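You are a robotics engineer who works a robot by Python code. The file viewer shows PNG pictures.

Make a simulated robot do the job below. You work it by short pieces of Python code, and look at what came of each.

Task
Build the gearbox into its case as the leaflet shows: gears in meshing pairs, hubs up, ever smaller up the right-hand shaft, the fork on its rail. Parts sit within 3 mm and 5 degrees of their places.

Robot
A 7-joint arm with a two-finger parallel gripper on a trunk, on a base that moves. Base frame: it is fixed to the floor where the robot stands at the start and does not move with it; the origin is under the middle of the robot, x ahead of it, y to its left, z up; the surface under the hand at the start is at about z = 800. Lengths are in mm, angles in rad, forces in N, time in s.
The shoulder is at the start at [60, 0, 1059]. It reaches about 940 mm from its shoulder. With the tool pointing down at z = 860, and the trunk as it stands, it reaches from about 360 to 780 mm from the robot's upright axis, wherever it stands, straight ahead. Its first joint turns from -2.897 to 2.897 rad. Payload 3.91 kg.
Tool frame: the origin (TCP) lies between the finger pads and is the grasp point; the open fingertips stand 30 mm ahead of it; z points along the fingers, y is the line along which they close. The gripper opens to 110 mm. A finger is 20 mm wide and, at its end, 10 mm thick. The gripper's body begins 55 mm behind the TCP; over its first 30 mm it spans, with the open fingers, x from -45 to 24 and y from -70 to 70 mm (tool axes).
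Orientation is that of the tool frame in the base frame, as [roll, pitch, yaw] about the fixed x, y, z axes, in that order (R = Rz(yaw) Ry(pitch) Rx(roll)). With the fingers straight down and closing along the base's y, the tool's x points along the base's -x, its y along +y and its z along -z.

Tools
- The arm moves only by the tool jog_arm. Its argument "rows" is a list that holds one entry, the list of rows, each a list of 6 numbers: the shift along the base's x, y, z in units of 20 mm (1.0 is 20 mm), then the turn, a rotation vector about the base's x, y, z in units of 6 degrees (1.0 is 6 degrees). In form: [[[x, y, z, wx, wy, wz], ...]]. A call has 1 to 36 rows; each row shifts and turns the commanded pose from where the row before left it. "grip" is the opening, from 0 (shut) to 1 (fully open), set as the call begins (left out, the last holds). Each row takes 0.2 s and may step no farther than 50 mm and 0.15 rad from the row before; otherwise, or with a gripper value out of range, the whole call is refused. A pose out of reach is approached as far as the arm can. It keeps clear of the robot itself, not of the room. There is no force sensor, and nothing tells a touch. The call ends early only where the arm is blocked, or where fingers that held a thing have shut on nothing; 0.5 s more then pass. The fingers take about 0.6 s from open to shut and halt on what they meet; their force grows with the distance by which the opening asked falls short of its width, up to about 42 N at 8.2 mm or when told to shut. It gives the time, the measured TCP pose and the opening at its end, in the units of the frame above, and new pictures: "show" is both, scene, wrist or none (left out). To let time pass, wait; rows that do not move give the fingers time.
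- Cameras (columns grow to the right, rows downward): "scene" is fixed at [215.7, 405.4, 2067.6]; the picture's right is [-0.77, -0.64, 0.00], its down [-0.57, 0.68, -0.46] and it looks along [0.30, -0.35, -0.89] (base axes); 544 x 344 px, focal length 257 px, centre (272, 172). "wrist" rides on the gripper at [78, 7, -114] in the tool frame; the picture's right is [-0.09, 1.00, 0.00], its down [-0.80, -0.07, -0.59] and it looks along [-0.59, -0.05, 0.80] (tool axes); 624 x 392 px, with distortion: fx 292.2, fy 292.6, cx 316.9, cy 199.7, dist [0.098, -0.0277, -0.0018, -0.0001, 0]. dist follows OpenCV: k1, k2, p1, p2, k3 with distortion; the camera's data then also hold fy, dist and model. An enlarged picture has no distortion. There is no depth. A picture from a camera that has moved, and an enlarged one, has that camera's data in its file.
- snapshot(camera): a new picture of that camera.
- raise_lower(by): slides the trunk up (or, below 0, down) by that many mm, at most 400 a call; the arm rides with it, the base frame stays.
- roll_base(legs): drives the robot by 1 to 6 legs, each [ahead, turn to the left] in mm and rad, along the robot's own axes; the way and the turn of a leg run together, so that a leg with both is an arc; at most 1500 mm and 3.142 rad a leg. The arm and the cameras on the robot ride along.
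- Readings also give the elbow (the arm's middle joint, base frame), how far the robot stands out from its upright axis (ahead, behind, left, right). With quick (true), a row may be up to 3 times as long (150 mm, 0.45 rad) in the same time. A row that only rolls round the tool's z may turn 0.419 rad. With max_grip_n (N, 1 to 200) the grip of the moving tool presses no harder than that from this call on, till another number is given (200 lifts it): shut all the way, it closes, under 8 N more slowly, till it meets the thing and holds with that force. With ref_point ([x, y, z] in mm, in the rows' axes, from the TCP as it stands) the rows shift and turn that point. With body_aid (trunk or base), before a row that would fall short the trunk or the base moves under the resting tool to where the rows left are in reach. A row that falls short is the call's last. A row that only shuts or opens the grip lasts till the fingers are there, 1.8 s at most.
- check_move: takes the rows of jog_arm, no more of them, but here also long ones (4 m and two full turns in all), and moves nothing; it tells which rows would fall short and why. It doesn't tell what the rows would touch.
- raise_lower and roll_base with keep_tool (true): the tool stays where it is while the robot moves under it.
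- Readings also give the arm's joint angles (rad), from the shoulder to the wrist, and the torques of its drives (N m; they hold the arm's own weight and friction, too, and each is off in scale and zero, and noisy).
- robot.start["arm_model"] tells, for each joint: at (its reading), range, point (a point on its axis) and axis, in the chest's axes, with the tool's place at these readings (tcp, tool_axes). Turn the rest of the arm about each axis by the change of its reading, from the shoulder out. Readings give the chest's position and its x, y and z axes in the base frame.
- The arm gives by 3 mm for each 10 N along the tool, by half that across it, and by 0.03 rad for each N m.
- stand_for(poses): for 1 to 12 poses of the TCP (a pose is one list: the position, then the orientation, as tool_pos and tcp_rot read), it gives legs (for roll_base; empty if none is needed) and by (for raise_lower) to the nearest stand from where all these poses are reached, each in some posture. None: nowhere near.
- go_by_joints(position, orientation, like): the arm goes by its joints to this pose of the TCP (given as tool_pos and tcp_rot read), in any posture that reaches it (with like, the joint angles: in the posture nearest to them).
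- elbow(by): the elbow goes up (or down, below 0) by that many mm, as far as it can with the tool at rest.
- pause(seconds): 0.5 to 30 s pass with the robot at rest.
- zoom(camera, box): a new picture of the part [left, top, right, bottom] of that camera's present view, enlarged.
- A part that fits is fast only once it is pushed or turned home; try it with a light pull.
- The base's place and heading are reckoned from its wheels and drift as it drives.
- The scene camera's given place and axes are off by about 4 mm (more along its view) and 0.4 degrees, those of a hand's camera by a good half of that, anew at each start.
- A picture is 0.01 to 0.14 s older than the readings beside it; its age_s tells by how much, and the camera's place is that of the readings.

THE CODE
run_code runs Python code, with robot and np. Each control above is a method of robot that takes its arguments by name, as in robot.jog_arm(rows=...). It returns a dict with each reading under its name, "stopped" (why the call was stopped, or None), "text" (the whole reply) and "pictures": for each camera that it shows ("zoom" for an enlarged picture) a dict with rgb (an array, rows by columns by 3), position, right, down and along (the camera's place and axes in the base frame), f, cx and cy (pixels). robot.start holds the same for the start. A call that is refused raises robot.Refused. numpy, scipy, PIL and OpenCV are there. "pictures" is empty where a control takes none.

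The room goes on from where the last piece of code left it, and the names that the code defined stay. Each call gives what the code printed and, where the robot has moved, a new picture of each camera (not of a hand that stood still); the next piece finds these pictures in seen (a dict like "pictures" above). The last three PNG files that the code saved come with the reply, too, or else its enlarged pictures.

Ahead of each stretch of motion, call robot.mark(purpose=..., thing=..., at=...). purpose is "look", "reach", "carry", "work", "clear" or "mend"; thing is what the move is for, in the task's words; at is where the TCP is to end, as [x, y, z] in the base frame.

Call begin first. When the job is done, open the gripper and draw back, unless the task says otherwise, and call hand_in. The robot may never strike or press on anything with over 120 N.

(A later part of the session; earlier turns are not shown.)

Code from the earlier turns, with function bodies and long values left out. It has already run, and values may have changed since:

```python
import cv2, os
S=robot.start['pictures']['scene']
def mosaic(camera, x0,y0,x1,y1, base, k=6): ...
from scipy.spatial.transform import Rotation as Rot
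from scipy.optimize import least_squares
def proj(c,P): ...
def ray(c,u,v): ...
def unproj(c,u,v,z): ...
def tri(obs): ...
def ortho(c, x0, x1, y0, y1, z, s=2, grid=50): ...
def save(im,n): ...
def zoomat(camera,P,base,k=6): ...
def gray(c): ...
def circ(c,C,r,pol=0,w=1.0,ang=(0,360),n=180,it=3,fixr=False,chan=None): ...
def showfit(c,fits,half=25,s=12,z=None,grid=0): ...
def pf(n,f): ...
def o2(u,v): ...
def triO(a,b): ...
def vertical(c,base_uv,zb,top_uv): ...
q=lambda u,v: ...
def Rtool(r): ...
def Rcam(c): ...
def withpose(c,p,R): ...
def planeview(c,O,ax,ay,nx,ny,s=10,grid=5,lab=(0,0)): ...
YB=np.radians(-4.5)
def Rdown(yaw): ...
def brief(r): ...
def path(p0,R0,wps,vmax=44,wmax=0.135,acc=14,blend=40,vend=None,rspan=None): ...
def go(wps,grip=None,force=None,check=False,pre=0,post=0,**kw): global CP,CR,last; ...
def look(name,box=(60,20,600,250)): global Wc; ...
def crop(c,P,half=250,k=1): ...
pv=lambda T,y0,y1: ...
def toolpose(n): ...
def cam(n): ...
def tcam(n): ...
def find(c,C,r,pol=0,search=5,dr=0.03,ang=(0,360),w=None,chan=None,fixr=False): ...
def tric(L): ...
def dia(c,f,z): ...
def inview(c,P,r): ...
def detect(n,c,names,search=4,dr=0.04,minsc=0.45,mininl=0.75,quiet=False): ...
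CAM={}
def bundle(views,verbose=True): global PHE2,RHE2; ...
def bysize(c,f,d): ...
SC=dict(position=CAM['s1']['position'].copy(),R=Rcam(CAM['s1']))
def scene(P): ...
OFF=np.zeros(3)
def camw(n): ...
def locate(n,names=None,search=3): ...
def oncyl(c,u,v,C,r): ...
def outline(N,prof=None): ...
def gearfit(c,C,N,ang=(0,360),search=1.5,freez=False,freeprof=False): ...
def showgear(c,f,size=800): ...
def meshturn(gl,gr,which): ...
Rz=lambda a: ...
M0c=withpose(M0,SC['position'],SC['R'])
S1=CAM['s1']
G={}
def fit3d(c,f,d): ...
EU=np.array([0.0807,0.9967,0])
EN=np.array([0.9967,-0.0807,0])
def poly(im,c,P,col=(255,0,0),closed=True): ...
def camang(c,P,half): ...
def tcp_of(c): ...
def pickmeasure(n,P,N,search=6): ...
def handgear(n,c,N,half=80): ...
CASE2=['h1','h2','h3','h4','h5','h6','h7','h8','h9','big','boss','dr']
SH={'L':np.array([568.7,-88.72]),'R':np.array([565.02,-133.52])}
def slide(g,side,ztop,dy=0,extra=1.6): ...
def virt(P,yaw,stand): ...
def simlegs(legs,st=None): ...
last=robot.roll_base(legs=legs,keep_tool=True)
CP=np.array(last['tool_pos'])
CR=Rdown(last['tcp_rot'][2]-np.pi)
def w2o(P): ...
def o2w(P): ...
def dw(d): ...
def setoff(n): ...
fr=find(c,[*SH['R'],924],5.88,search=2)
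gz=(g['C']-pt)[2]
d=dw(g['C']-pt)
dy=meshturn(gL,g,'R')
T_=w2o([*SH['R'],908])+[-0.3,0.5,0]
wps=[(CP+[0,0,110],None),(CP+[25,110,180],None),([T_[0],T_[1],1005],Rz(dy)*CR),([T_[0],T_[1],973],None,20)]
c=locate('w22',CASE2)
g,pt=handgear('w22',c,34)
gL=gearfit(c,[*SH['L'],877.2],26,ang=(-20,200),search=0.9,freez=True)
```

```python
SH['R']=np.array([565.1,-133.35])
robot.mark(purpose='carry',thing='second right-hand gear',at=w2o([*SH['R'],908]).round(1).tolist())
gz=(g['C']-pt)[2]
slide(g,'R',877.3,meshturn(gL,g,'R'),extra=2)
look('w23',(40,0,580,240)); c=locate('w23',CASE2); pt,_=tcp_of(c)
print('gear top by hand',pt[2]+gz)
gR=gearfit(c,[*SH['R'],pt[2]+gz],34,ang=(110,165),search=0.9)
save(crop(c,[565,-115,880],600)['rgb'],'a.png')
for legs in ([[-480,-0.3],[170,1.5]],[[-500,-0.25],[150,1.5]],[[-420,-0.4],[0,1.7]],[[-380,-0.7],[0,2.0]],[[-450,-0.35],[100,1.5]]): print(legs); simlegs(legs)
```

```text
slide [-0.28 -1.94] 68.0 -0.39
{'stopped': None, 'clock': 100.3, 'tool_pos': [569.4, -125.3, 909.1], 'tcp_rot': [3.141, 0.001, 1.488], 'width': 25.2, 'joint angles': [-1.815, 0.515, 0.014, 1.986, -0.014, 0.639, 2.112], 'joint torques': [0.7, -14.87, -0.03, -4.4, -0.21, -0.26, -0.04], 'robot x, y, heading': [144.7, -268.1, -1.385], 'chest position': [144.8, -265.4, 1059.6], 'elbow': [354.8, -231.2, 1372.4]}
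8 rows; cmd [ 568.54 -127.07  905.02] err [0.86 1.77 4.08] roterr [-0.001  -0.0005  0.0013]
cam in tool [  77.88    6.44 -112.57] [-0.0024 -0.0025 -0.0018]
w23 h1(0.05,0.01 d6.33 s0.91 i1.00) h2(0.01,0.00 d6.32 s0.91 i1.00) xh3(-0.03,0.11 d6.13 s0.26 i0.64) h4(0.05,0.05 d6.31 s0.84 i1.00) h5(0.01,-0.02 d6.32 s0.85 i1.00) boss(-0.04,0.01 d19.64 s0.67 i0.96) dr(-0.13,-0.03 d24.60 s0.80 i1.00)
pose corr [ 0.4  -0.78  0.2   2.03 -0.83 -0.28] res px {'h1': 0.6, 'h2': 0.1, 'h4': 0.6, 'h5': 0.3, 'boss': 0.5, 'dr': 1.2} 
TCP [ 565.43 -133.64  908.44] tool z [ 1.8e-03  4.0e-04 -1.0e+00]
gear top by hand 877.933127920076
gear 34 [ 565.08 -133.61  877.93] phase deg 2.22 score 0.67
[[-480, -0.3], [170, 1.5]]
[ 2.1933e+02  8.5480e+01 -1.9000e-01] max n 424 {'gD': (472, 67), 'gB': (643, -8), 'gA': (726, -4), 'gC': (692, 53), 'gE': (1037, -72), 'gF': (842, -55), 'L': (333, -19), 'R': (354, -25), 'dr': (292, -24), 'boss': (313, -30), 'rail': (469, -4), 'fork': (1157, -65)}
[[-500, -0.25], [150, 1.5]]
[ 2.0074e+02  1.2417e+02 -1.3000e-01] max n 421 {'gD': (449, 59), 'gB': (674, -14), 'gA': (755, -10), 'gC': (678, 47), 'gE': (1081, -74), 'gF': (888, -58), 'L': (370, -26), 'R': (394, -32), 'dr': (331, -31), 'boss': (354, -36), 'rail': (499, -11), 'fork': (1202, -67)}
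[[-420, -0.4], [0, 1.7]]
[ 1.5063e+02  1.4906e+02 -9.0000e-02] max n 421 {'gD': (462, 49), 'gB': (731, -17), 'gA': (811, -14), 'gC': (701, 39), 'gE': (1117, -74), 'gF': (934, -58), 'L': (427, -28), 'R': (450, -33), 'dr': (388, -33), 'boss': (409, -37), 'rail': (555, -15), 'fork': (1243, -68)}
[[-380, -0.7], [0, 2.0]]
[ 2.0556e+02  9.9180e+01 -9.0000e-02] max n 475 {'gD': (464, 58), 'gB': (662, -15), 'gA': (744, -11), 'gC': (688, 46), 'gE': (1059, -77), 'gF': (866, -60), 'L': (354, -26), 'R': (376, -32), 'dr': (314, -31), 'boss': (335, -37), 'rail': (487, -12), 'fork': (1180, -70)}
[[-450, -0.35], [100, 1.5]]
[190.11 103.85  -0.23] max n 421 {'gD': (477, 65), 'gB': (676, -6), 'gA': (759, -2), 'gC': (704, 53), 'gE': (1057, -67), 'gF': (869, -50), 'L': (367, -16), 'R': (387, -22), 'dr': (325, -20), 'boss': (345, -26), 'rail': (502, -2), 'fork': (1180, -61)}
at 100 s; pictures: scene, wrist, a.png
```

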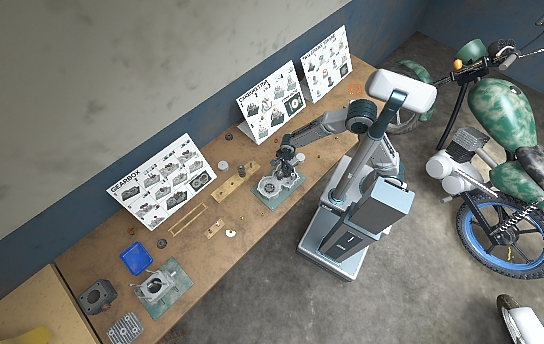

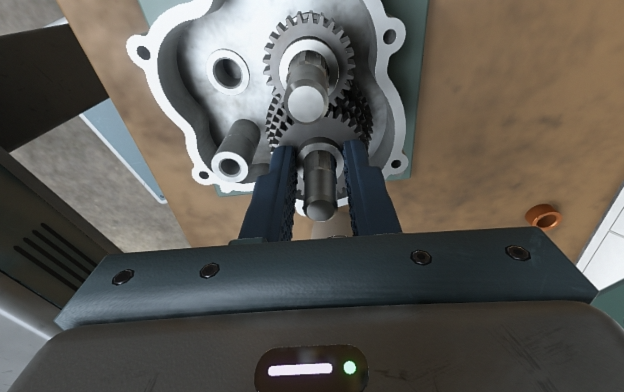

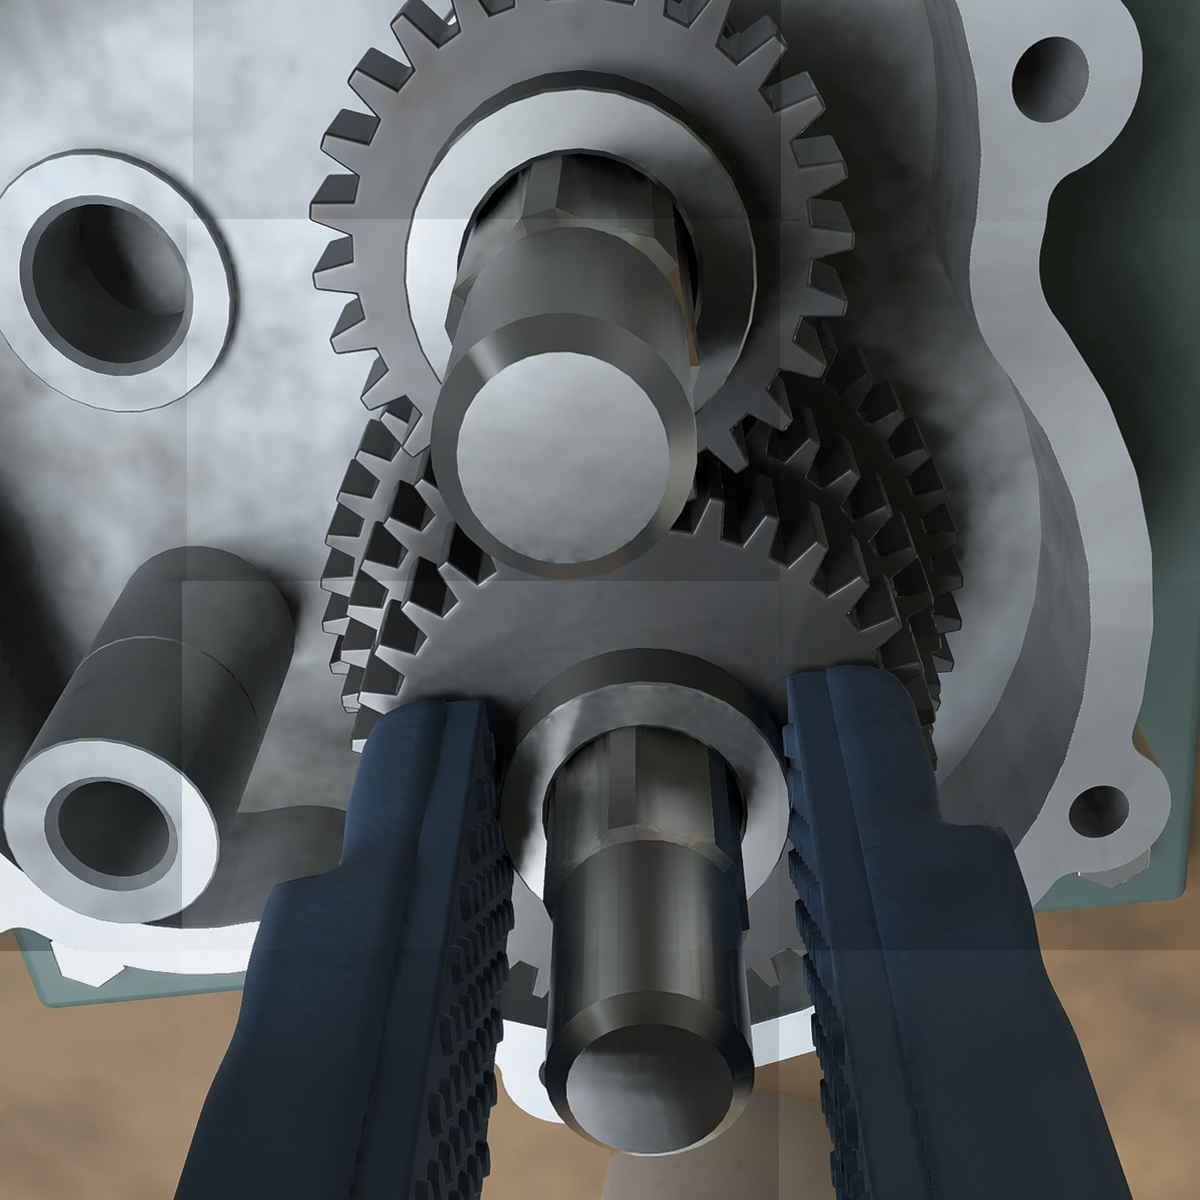

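```python
np.set_printoptions(suppress=True)
def wstand():
    ch=np.array(last['chest position']); ax=last['chest axes'][0]; p=o2w(ch); return [p[0],p[1],np.arctan2(ax[1],ax[0])+OFF[2]]
st=wstand(); print(st)
def endof(legs,st):
    x,y,h=st
    for d,a in legs:
        ch=d*np.sinc(a/2/np.pi); x+=ch*np.cos(h+a/2); y+=ch*np.sin(h+a/2); h+=a
    return np.array([x,y,h])
tg=np.r_[(230*EN+135*EU)[:2],-0.10]
sol=least_squares(lambda p:np.r_[(endof([p[:2],p[2:]],st)-tg)*[1,1,300],p[2]/p[3]-130],[-500,-0.3,190,1.6]); legs=[sol.x[:2].round(3).tolist(),sol.x[2:].round(3).tolist()]; print(legs); simlegs(legs,st)
def showplat(st):
    s=withpose(zoomat('scene',[st[0]+80,st[1],900],S,k=3),SC['position'],SC['R']); s=crop(s,[st[0]+80,st[1],900],200,3); im=s['rgb'].copy()
    poly(im,s,Rz(st[2]).apply([[163,220,0],[163,-122,0],[-125,-122,0],[-125,220,0]])+[st[0],st[1],last['chest position'][2]-160]); poly(im,s,[427*EN+u*EU+[0,0,800] for u in (-900,700)],(0,255,0)); save(im,'a.png')
showplat(st)
```

```text
[np.float64(137.72449995144137), np.float64(-263.89289838919495), np.float64(-1.4025034199272501)]
[[-526.218, -0.284], [206.27, 1.587]]
[240.13 116.04  -0.1 ] max n 425 {'gD': (431, 61), 'gB': (635, -17), 'gA': (716, -13), 'gC': (652, 47), 'gE': (1070, -78), 'gF': (866, -62), 'L': (334, -31), 'R': (360, -37), 'dr': (297, -37), 'boss': (322, -42), 'rail': (459, -14), 'fork': (1187, -71)}
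at 100 s; pictures: a.png
```

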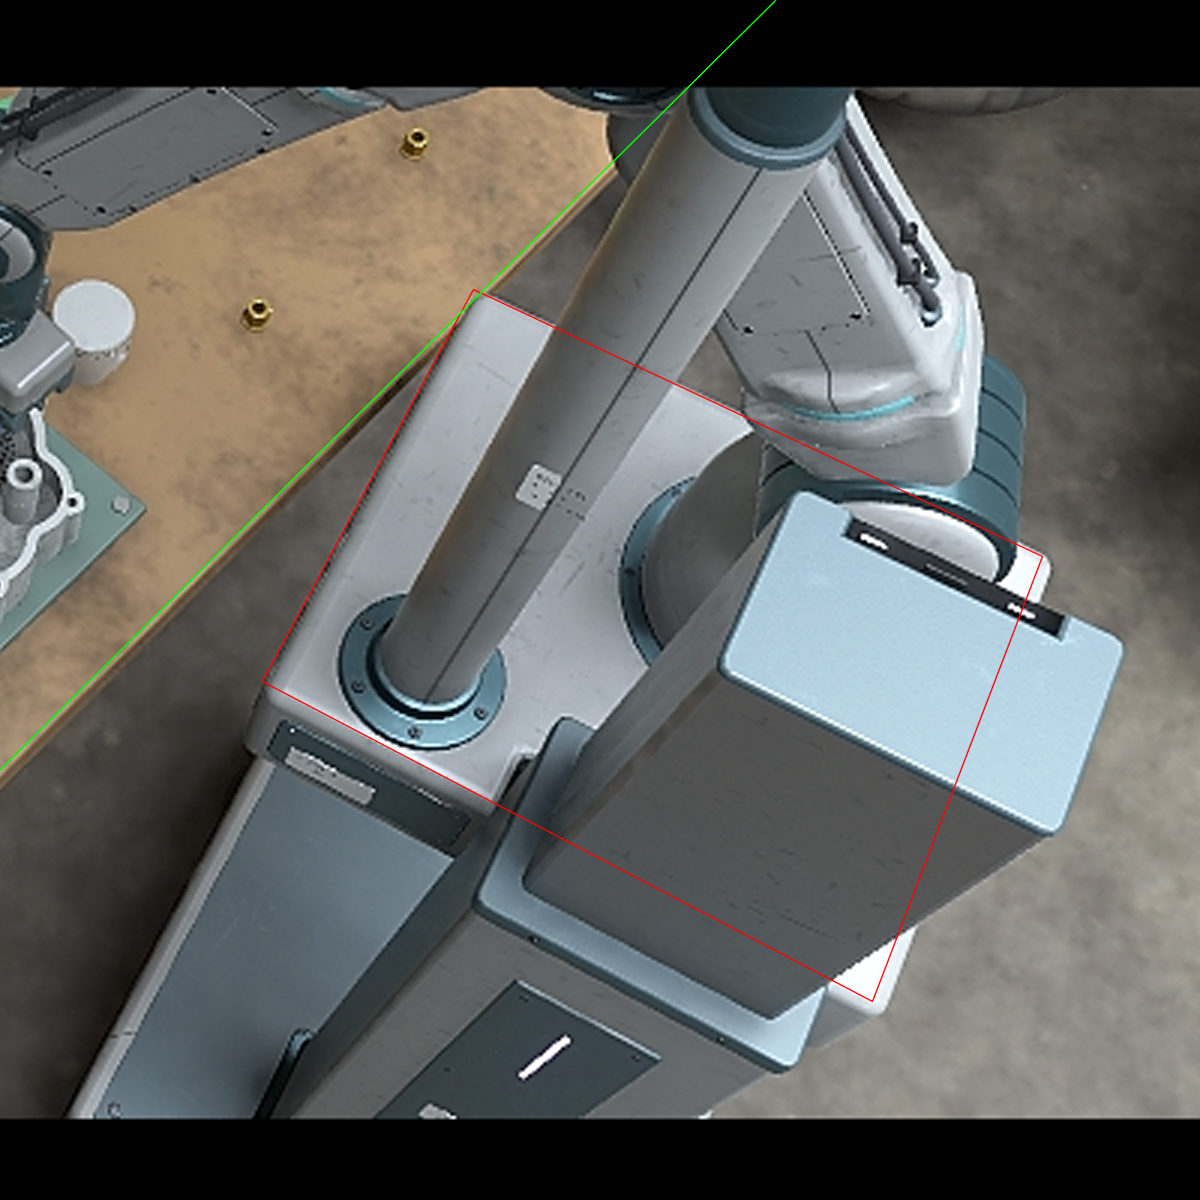

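```python
sol=least_squares(lambda p:np.r_[(endof([p[:2],p[2:]],st)-tg)*[1,1,300],p[2]/p[3]-155],[-500,-0.3,190,1.6]); legs=[sol.x[:2].round(3).tolist(),sol.x[2:].round(3).tolist()]; print(legs); simlegs(legs,st)
robot.mark(purpose='clear',thing='second right-hand gear',at=[CP[0],CP[1],1010])
go([([CP[0],CP[1],1010],None)],grip=40,pre=1)
robot.mark(purpose='reach',thing='top left-hand gear',at=w2o([787.5,542.3,841]).round(1).tolist())
last=robot.roll_base(legs=legs[:1]); print(last['text'])
CP=np.array(last['tool_pos']); CR=Rdown(last['tcp_rot'][2]-np.pi)
st=wstand(); print(st); showplat(st)
```

```text
[[-541.091, -0.199], [232.786, 1.502]]
[240.11 116.05  -0.1 ] max n 415 {'gD': (431, 61), 'gB': (635, -17), 'gA': (716, -13), 'gC': (652, 47), 'gE': (1070, -78), 'gF': (866, -62), 'L': (334, -31), 'R': (360, -37), 'dr': (297, -37), 'boss': (322, -42), 'rail': (459, -14), 'fork': (1187, -71)}
{'stopped': None, 'clock': 102.3, 'tool_pos': [570.4, -125.5, 1011.1], 'tcp_rot': [3.141, 0.003, 1.488], 'width': 40.1, 'joint angles': [-1.808, 0.34, 0.021, 1.904, -0.01, 0.897, 2.11], 'joint torques': [0.79, -15.24, 0.56, -6.83, -0.05, 0.03, -0.08], 'robot x, y, heading': [144.7, -268.1, -1.385], 'chest position': [145.3, -265.3, 1059.4], 'elbow': [305.0, -256.1, 1405.0]}
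7 rows; cmd [ 568.54 -127.07 1010.  ] err [1.86 1.57 1.1 ] roterr [-0.003  -0.0003  0.0013]
clock: 105.5
tool_pos: [541.8, 324.7, 1011.4]
tcp_rot: [3.14, 0.001, 1.288]
width: 40.1
joint angles: [-1.808, 0.34, 0.021, 1.906, -0.012, 0.895, 2.108]
joint torques: [0.72, -15.84, 0.83, -6.46, 0.08, -0.14, -0.14]
elbow: [252.6, 251.6, 1404.2]
trunk travel left (down, up): [-505.0, 105.0]
robot x, y, heading: [95.5, 273.5, -1.582]
stands out: [256.0, 250.0, 505.0, 258.0]
chest position: [95.4, 273.7, 1060.3]
chest axes: [[-0.0085, -1.0, -0.0002], [1.0, -0.0085, -0.0002], [0.0002, -0.0002, 1.0]]
[np.float64(100.22905091051973), np.float64(276.1656737131462), np.float64(-1.6013578809752067)]
at 105 s; pictures: scene, wrist, a.png
```

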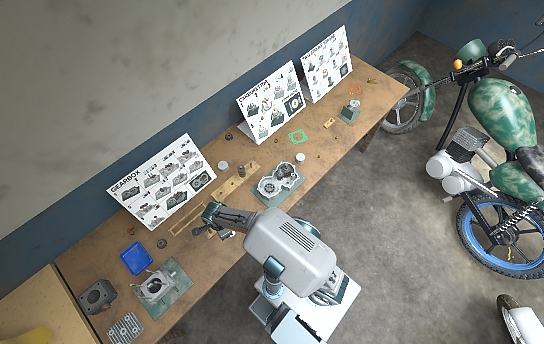

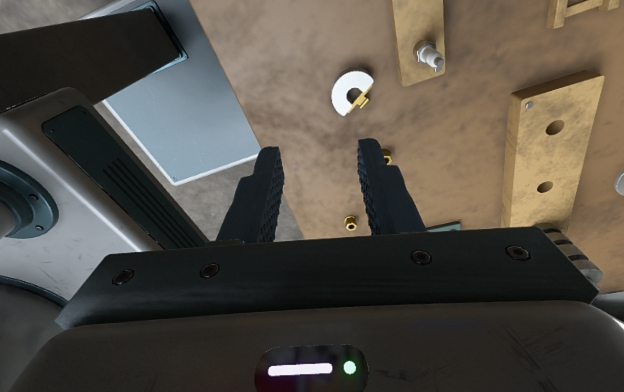

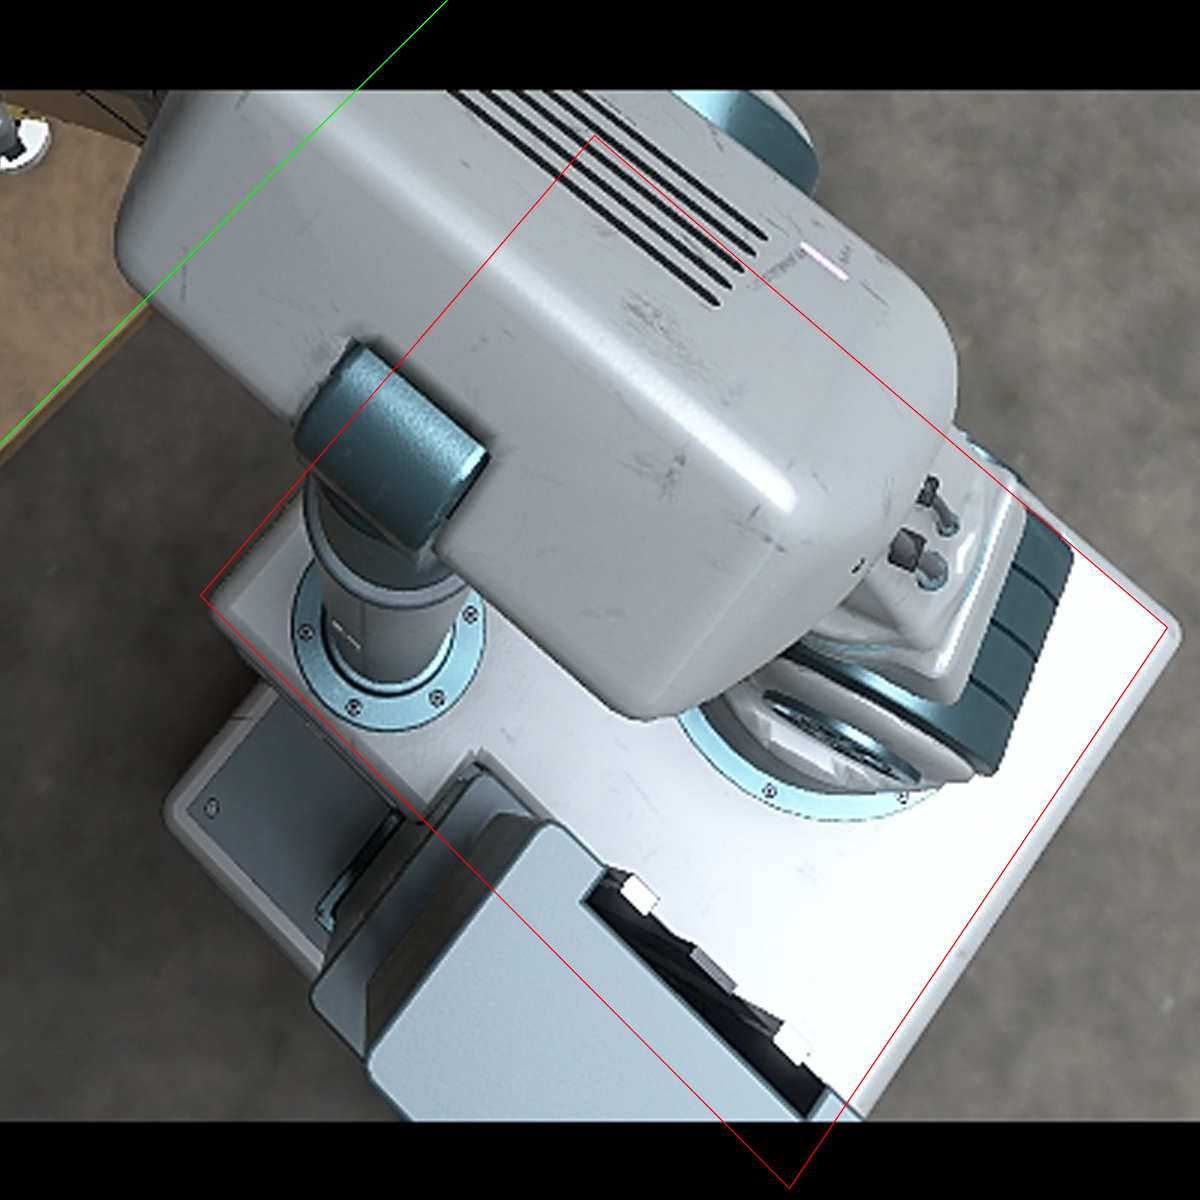

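```python
last=robot.roll_base(legs=[[240,1.5]],keep_tool=True); print(last['text'])
CP=np.array(last['tool_pos']); CR=Rdown(last['tcp_rot'][2]-np.pi)
st=wstand(); print(st); simlegs([[0,0]],st); showplat(st)
look('w24',(200,0,624,240)); c=camw('w24')
save(np.hstack([ortho(c,480,800,60,380,824,s=2.7,grid=20),ortho(M0c,480,800,60,380,824,s=2.7,grid=20)]),'b.png')
for P in ([743.9,98,824],[750.2,175.6,824]): pf('hole',find(c,P,8,1,search=25,dr=0.06))
```

```text
clock: 118.1
tool_pos: [544.6, 323.0, 1011.4]
tcp_rot: [-3.14, -0.003, 1.286]
width: 40.1
joint angles: [-1.271, 0.033, -0.461, 2.334, 0.024, 0.775, 2.562]
joint torques: [0.82, -8.73, 0.35, -5.98, -0.04, -0.08, -0.11]
elbow: [336.1, 142.3, 1436.8]
trunk travel left (down, up): [-505.0, 105.0]
robot x, y, heading: [247.9, 112.3, -0.088]
stands out: [340.0, 250.0, 337.0, 258.0]
chest position: [244.3, 112.8, 1060.0]
chest axes: [[0.9963, -0.0865, -0.0001], [0.0865, 0.9963, -0.0001], [0.0001, 0.0001, 1.0]]
cut short: leg 1
[np.float64(245.54336693116113), np.float64(112.02009942174732), np.float64(-0.10866582809073771)]
[245.54 112.02  -0.11] max n 412 {'gD': (431, 63), 'gB': (628, -16), 'gA': (709, -12), 'gC': (651, 48), 'gE': (1065, -78), 'gF': (860, -62), 'L': (327, -30), 'R': (353, -36), 'dr': (290, -37), 'boss': (315, -42), 'rail': (453, -13), 'fork': (1181, -71)}
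cam in tool [  78.44    7.49 -112.38] [-0.0024 -0.0003 -0.0015]
hole [747.87  93.05 824.  ] d=16.41 med=0.017 inl=1.00
hole [754.99 170.27 824.  ] d=16.40 med=0.009 inl=1.00
at 118 s; pictures: scene, wrist, a.png, b.png
```

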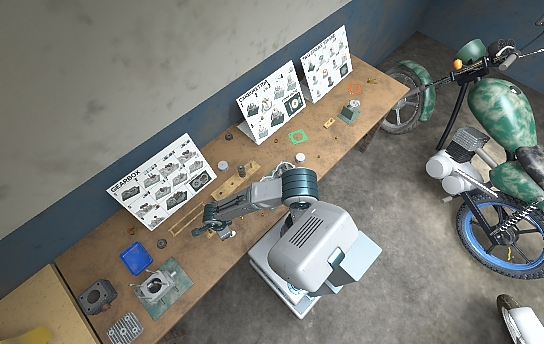

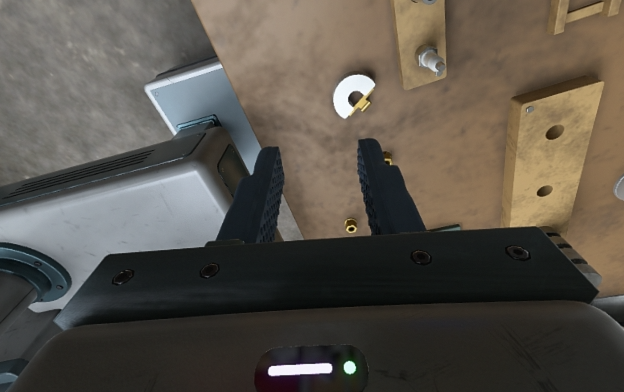

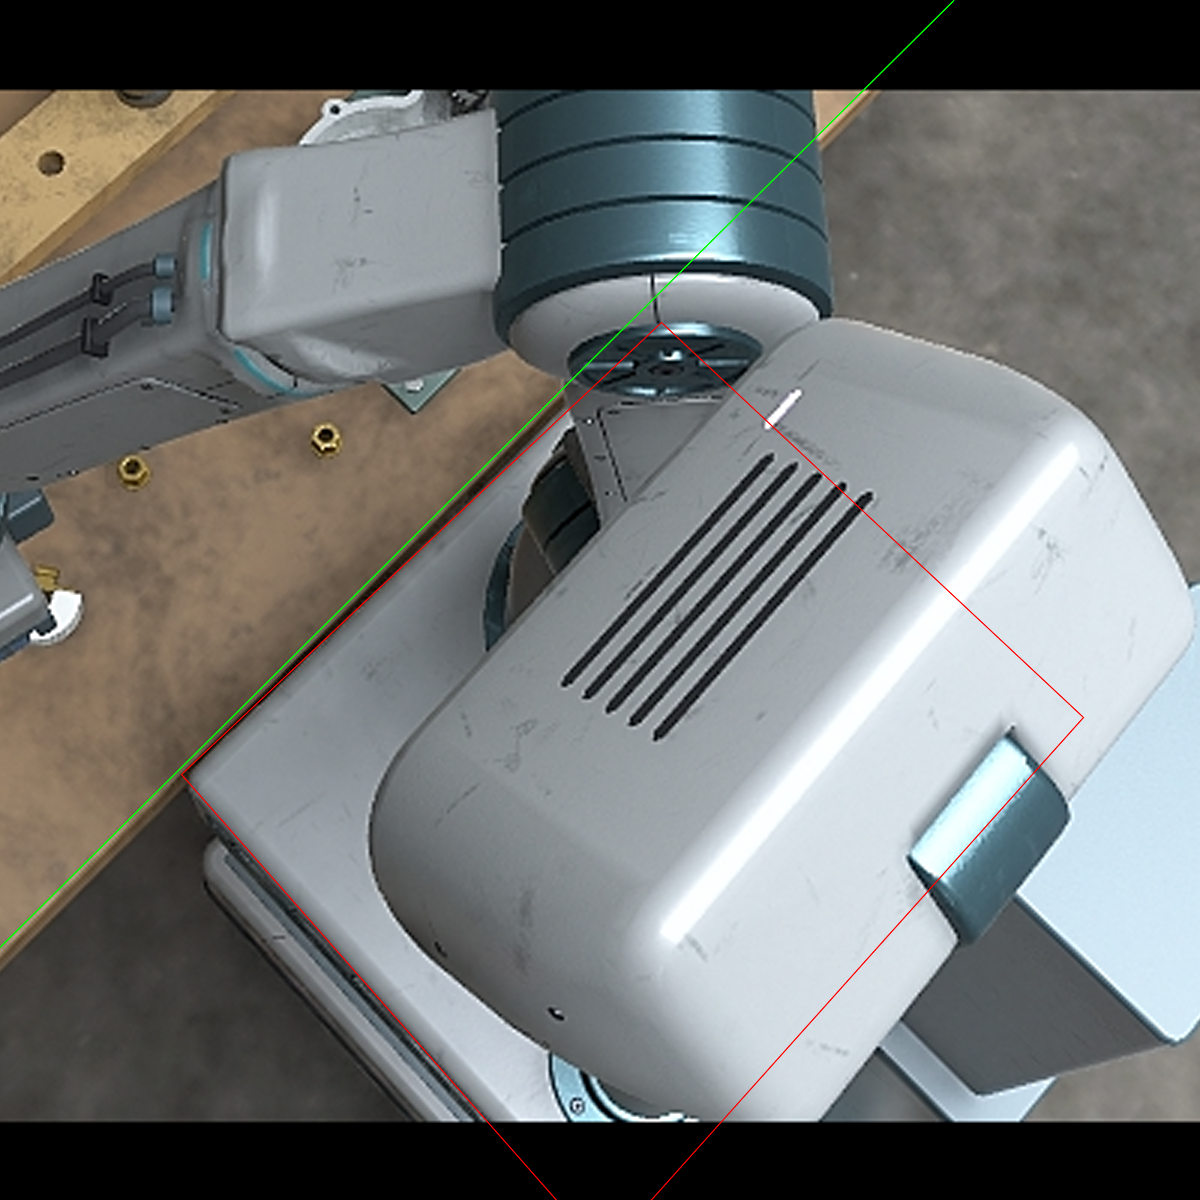

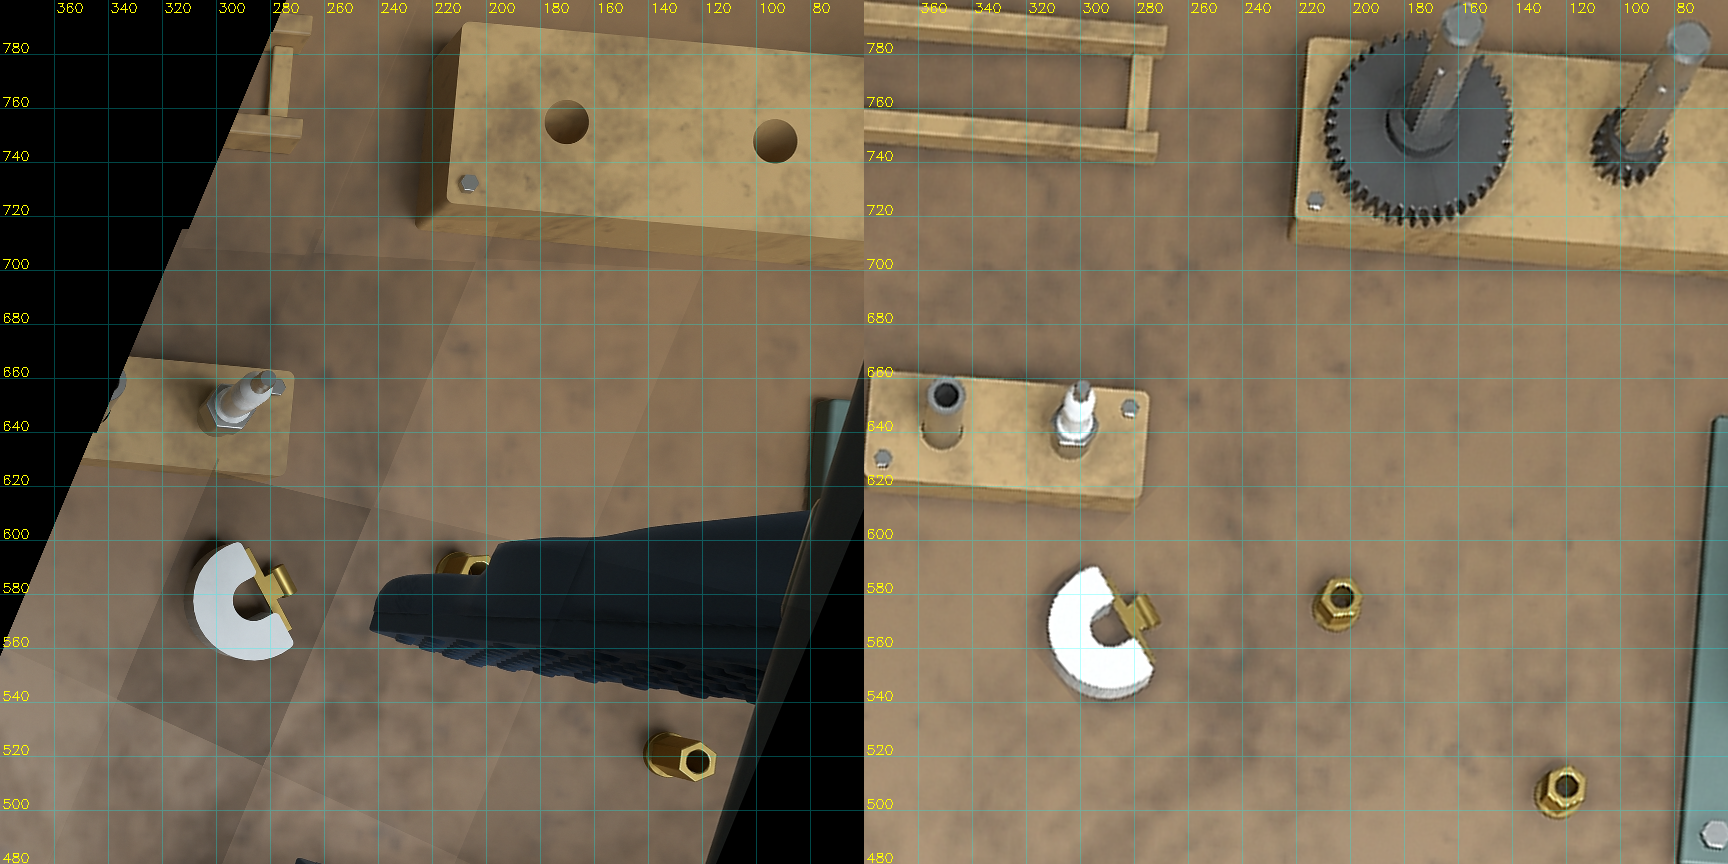

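```python
print(last['stopped'])
Po=w2o([751.43,131.66,824]); OFF[:]=[0,0,-0.011]; OFF[:2]=(np.array([747.05,136.8,824])-o2w(Po))[:2]; print(OFF)
R0=Rdown(YB-OFF[2])
T_=w2o([787.6,542.4,841])
wps=[(T_+[-10,-10,140],R0),(T_+[0,0,70],None),(T_+[0,0,17],None,28)]
go(wps,blend=[45,30],check=True)
robot.mark(purpose='reach',thing='top left-hand gear',at=T_.round(1).tolist())
go(wps,blend=[45,30])
look('w25',(160,20,480,240)); g,f,pt=pickmeasure('w25',G['gC'],30,search=10)
```

```text
None
[-5.24828764 -4.69433653 -0.011     ]
19 every row is in reach
{'stopped': None, 'clock': 122.3, 'tool_pos': [786.2, 549.4, 856.5], 'tcp_rot': [-3.136, -0.005, 3.071], 'width': 40.1, 'joint angles': [-0.853, 1.023, -0.047, 1.138, 0.049, 0.99, 0.784], 'joint torques': [0.22, -25.94, -0.01, -6.82, -0.02, -0.1, -0.05], 'robot x, y, heading': [247.9, 112.3, -0.088], 'chest position': [244.3, 113.0, 1060.0], 'elbow': [552.1, 343.9, 1225.4]}
19 rows; cmd [785.72 549.62 858.  ] err [ 0.48 -0.22 -1.5 ] roterr [-0.0052  0.0054 -0.003 ]
cam in tool [  77.67    7.94 -114.66] [-0.0015 -0.0003 -0.0029]
hub [788.06 539.24 817.  ] d=25.87 med=0.021 inl=0.89
3d (array([788.48, 539.2 , 816.49]), array([-0.22,  0.06]))
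gear 30 [788.08 539.24 810.22] phase deg 10.02 score 0.69
TCP [788.09 542.57 856.8 ] tool z [-0.0061 -0.005  -1.    ] gear top - TCP [ -0.02  -3.32 -46.58]
at 122 s; pictures: scene, wrist, a.png
```

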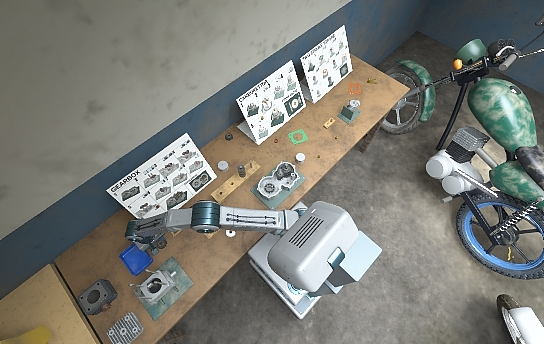

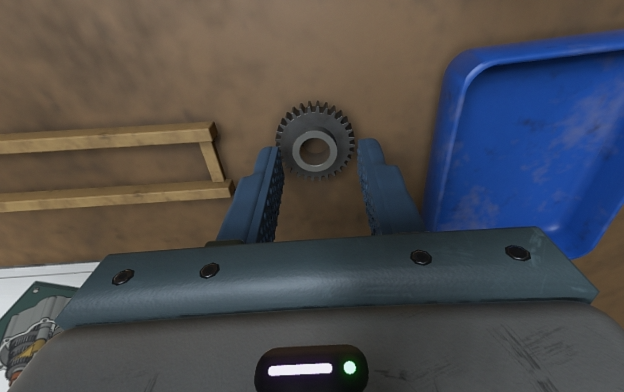

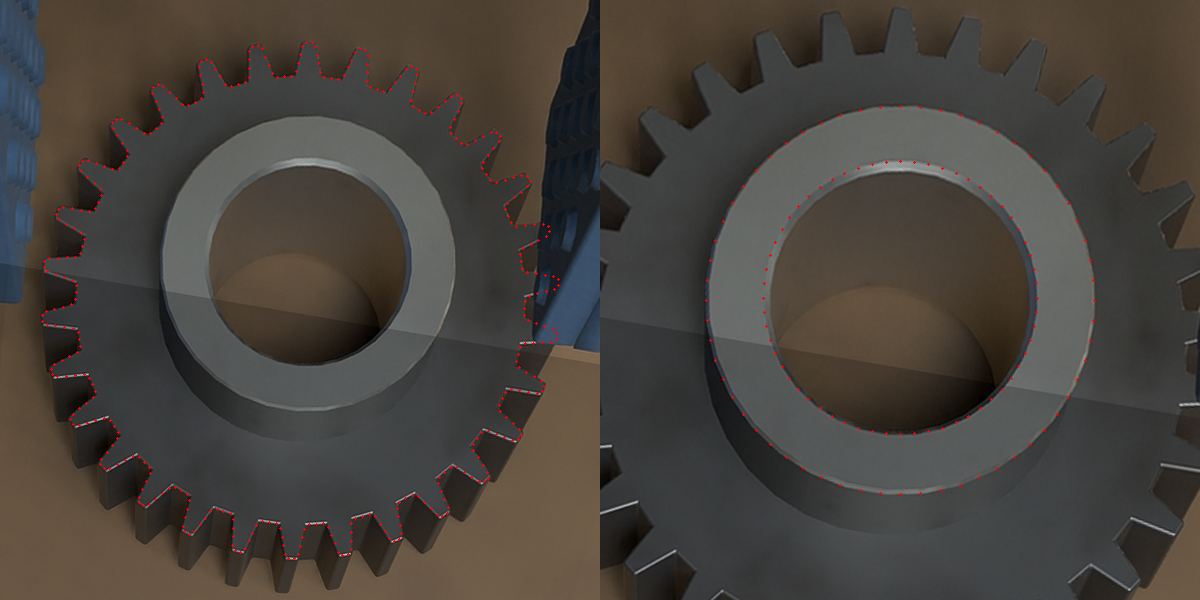

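```python
d=dw(g['C']-pt)
CR=Rot.from_rotvec([-0.004,0.004,0])*CR
go([(CP+[d[0],d[1],d[2]+30.7],R0)],vmax=10)
go([],grip=0,pre=1)
assert 23<last['width']<28
T_=w2o([*SH['L'],925])
wps=[(CP+[0,0,110],None),([650,130,1005],None),([T_[0],T_[1],1005],None),([T_[0],T_[1],975],None,20)]
go(wps,blend=[55,100,20],check=True)
robot.mark(purpose='carry',thing='top left-hand gear',at=T_.round(1).tolist())
go(wps,blend=[55,100,20])
look('w26',(130,0,620,240)); c=locate('w26',CASE2,search=8); setoff('w26'); g,pt=handgear('w26',c,30)
fr=find(c,[*SH['R'],924],5.88,search=2); print('right top',fr['C'])
gR=gearfit(c,[*SH['R'],877.4],34,ang=(120,290),search=0.9,freez=True)
save(crop(c,[565,-100,900],700)['rgb'],'a.png')
```

```text
{'stopped': None, 'clock': 123.4, 'tool_pos': [785.8, 545.8, 840.7], 'tcp_rot': [3.14, 0.001, 3.072], 'width': 40.1, 'joint angles': [-0.85, 1.035, -0.047, 1.166, 0.051, 0.941, 0.778], 'joint torques': [0.48, -26.35, 0.04, -6.39, -0.08, 0.05, -0.11], 'robot x, y, heading': [247.9, 112.3, -0.088], 'chest position': [244.3, 113.0, 1060.0], 'elbow': [553.6, 343.6, 1221.7]}
3 rows; cmd [785.73 546.29 842.12] err [ 0.07 -0.49 -1.42] roterr [ 0.0015 -0.0011 -0.0021]
{'stopped': None, 'clock': 124.1, 'tool_pos': [785.8, 546.2, 840.6], 'tcp_rot': [3.14, 0.001, 3.072], 'width': 24.9, 'joint angles': [-0.85, 1.035, -0.045, 1.164, 0.051, 0.941, 0.778], 'joint torques': [0.43, -25.43, -0.45, -6.79, -0.11, 0.08, -0.02], 'robot x, y, heading': [247.9, 112.3, -0.088], 'chest position': [244.3, 113.0, 1060.0], 'elbow': [553.6, 343.6, 1221.7]}
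1 rows; cmd [785.73 546.29 842.12] err [ 0.07 -0.09 -1.52] roterr [ 0.0015 -0.0011 -0.0021]
21 every row is in reach
{'stopped': None, 'clock': 128.8, 'tool_pos': [573.5, -84.2, 972.7], 'tcp_rot': [3.14, 0.001, 3.072], 'width': 24.9, 'joint angles': [0.061, 0.141, -0.501, 2.351, 0.112, 0.668, -0.663], 'joint torques': [0.24, -10.53, -0.16, -5.67, -0.16, 0.02, -0.03], 'robot x, y, heading': [247.9, 112.3, -0.088], 'chest position': [244.3, 112.8, 1059.5], 'elbow': [388.5, 76.9, 1430.7]}
21 rows; cmd [573.77 -83.87 975.  ] err [-0.27 -0.33 -2.3 ] roterr [ 0.0015 -0.0011 -0.0021]
cam in tool [  76.88    7.45 -114.97] [-0.0008 -0.0013 -0.0005]
w26 h3(0.02,0.00 d6.31 s0.86 i1.00) h4(0.00,0.01 d6.31 s0.85 i1.00) xh5(0.13,-0.11 d6.09 s0.28 i0.65) h6(0.01,-0.01 d6.30 s0.80 i1.00) h7(-0.02,-0.00 d6.32 s0.79 i1.00) h8(0.01,0.01 d6.33 s0.82 i1.00) big(0.00,-0.02 d51.91 s0.79 i0.98) boss(-0.03,-0.00 d19.73 s0.82 i0.88) dr(0.01,0.01 d24.57 s0.72 i1.00)
pose corr [0.83 1.73 0.6  0.63 1.59 2.28] res px {'h3': 0.2, 'h4': 0.1, 'h6': 0.1, 'h7': 0.1, 'h8': 0.1, 'big': 0.2, 'boss': 0.3, 'dr': 0.1} 
TCP [569.5  -87.03 973.65] tool z [-0.0006  0.0019 -1.    ]
OFF [-4.54   -2.7553 -0.0087]
gear 30 [570.08 -87.34 942.83] phase deg 10.20 score 0.61
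bore chamfer [570.13 -87.35 949.83] d=18.21 med=0.016 inl=0.97
3d (array([570.31, -87.38, 949.52]), array([ 0.11, -0.2 ]))
gear top - TCP [  0.58  -0.3  -30.81]
right top [ 565.18928664 -133.46511763  924.        ]
gear 34 [ 565.07 -133.56  877.95] phase deg 2.60 score 0.78
at 129 s; pictures: scene, wrist, a.png
```

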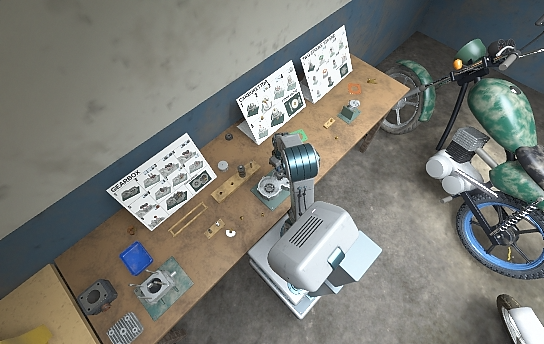

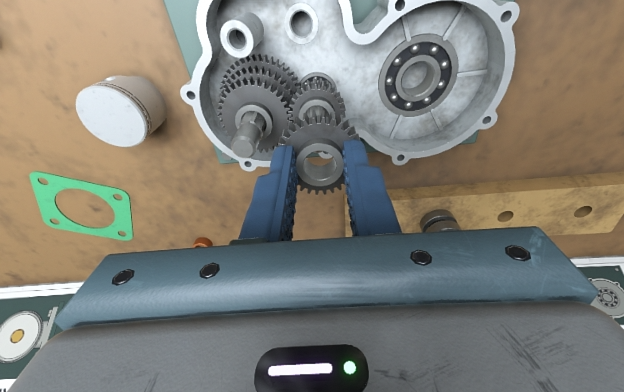

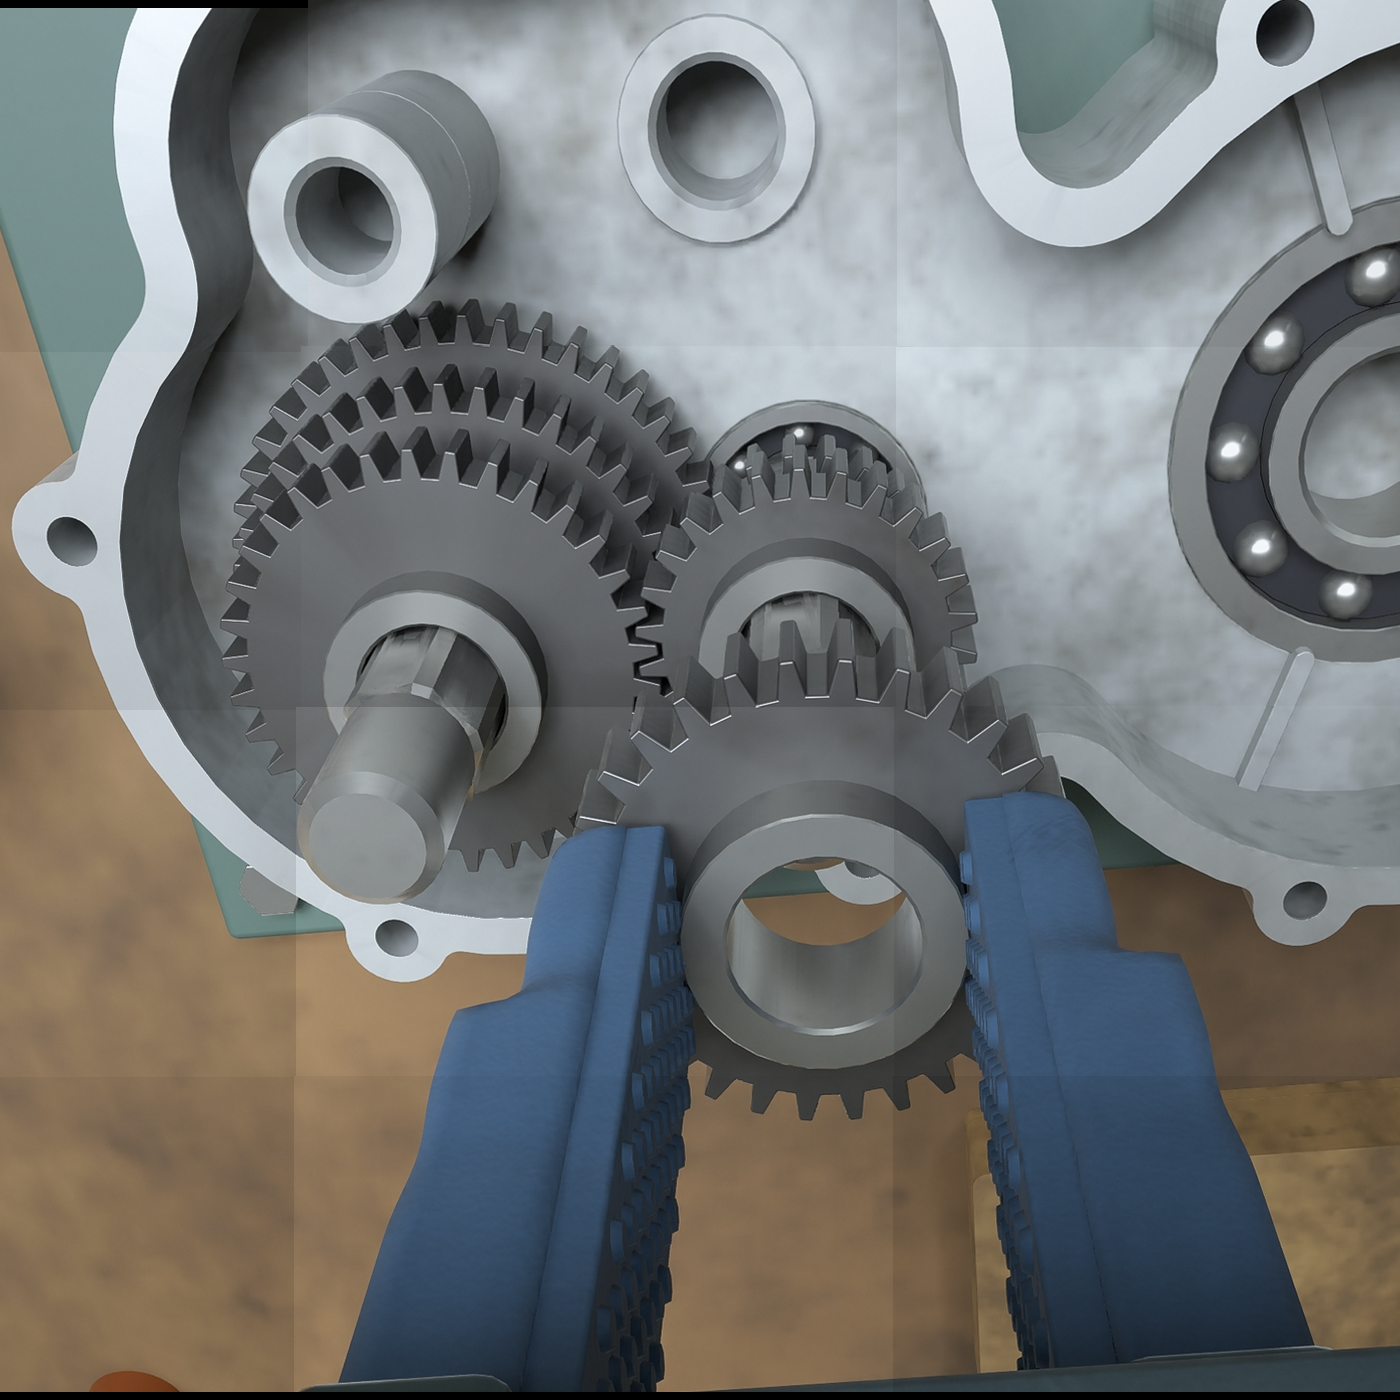

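```python
robot.mark(purpose='carry',thing='top left-hand gear',at=w2o([*SH['L'],925]).round(1).tolist())
gz=(g['C']-pt)[2]
slide(g,'L',894.3,0,extra=2)
look('w27',(130,0,620,240)); c=locate('w27',CASE2); pt,_=tcp_of(c)
print('gear top by hand',pt[2]+gz)
gL=gearfit(c,[*SH['L'],pt[2]+gz],30,ang=(105,250),search=0.9)
save(crop(c,[565,-100,890],600)['rgb'],'a.png')
print('back edge n',[round(unproj(S1,u,v,800)@EN) for u,v in [(120,720),(375,525)]])
c2=cam('w2'); 
s=scene([1020,-80,810]); save(cv2.resize(s['rgb'],None,fx=2,fy=2,interpolation=cv2.INTER_CUBIC),'b.png')
print('wall foot n',[round(unproj(S1,u,v,0)@EN) for u,v in [(1170,220),(1420,5)]])
T_=w2o([979,-114.3,841]); print(T_,np.linalg.norm(T_[:2]-[304.1,107.6]))
go([([CP[0],CP[1],995],None),(T_+[-25,5,135],None),(T_+[-2,0,60],None),(T_,None,25)],blend=[20,50,30],check=True)
```

```text
slide [-1.37 -1.4 ] 50.5 0.0
{'stopped': None, 'clock': 130.6, 'tool_pos': [570.7, -86.0, 926.3], 'tcp_rot': [3.14, 0.003, 3.072], 'width': 24.9, 'joint angles': [0.131, 0.267, -0.447, 2.395, 0.239, 0.517, -0.791], 'joint torques': [0.27, -9.96, -0.2, -3.98, -0.16, -0.03, -0.1], 'robot x, y, heading': [247.9, 112.3, -0.088], 'chest position': [244.0, 112.8, 1059.6], 'elbow': [431.0, 60.8, 1416.0]}
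7 rows; cmd [572.4  -85.27 924.47] err [-1.7  -0.73  1.83] roterr [ 0.0014 -0.0031 -0.0021]
cam in tool [  74.88    6.46 -112.61] [-0.0005 -0.0006 -0.0028]
w27 h3(-0.00,0.01 d6.34 s0.85 i1.00) xh4(-0.28,0.91 d6.33 s0.13 i0.56) xh5(-0.78,1.04 d5.95 s0.03 i0.51) h6(-0.01,0.00 d6.33 s0.77 i1.00) h7(0.00,0.00 d6.33 s0.76 i1.00) h8(-0.01,-0.01 d6.32 s0.79 i1.00) h9(-0.00,0.01 d6.32 s0.87 i1.00) big(0.03,-0.01 d51.91 s0.78 i0.92) boss(-0.02,-0.01 d19.76 s0.82 i0.84) dr(0.00,0.01 d24.58 s0.73 i1.00)
pose corr [ 0.53  0.89 -0.24  0.71  1.5  -0.94] res px {'h3': 0.1, 'h6': 0.1, 'h7': 0.0, 'h8': 0.1, 'h9': 0.2, 'big': 0.3, 'boss': 0.2, 'dr': 0.1} 
TCP [567.99 -88.44 925.23] tool z [ 0.0011  0.0017 -1.    ]
gear top by hand 894.4150161976755
gear 30 [568.61 -88.77 894.42] phase deg 10.22 score 0.68
back edge n [1038, 1040]
wall foot n [1049, 1047]
[ 983.62455189 -107.85175453  841.        ] 712.8625920550535
17 every row is in reach
at 131 s; pictures: scene, wrist, a.png, b.png
```

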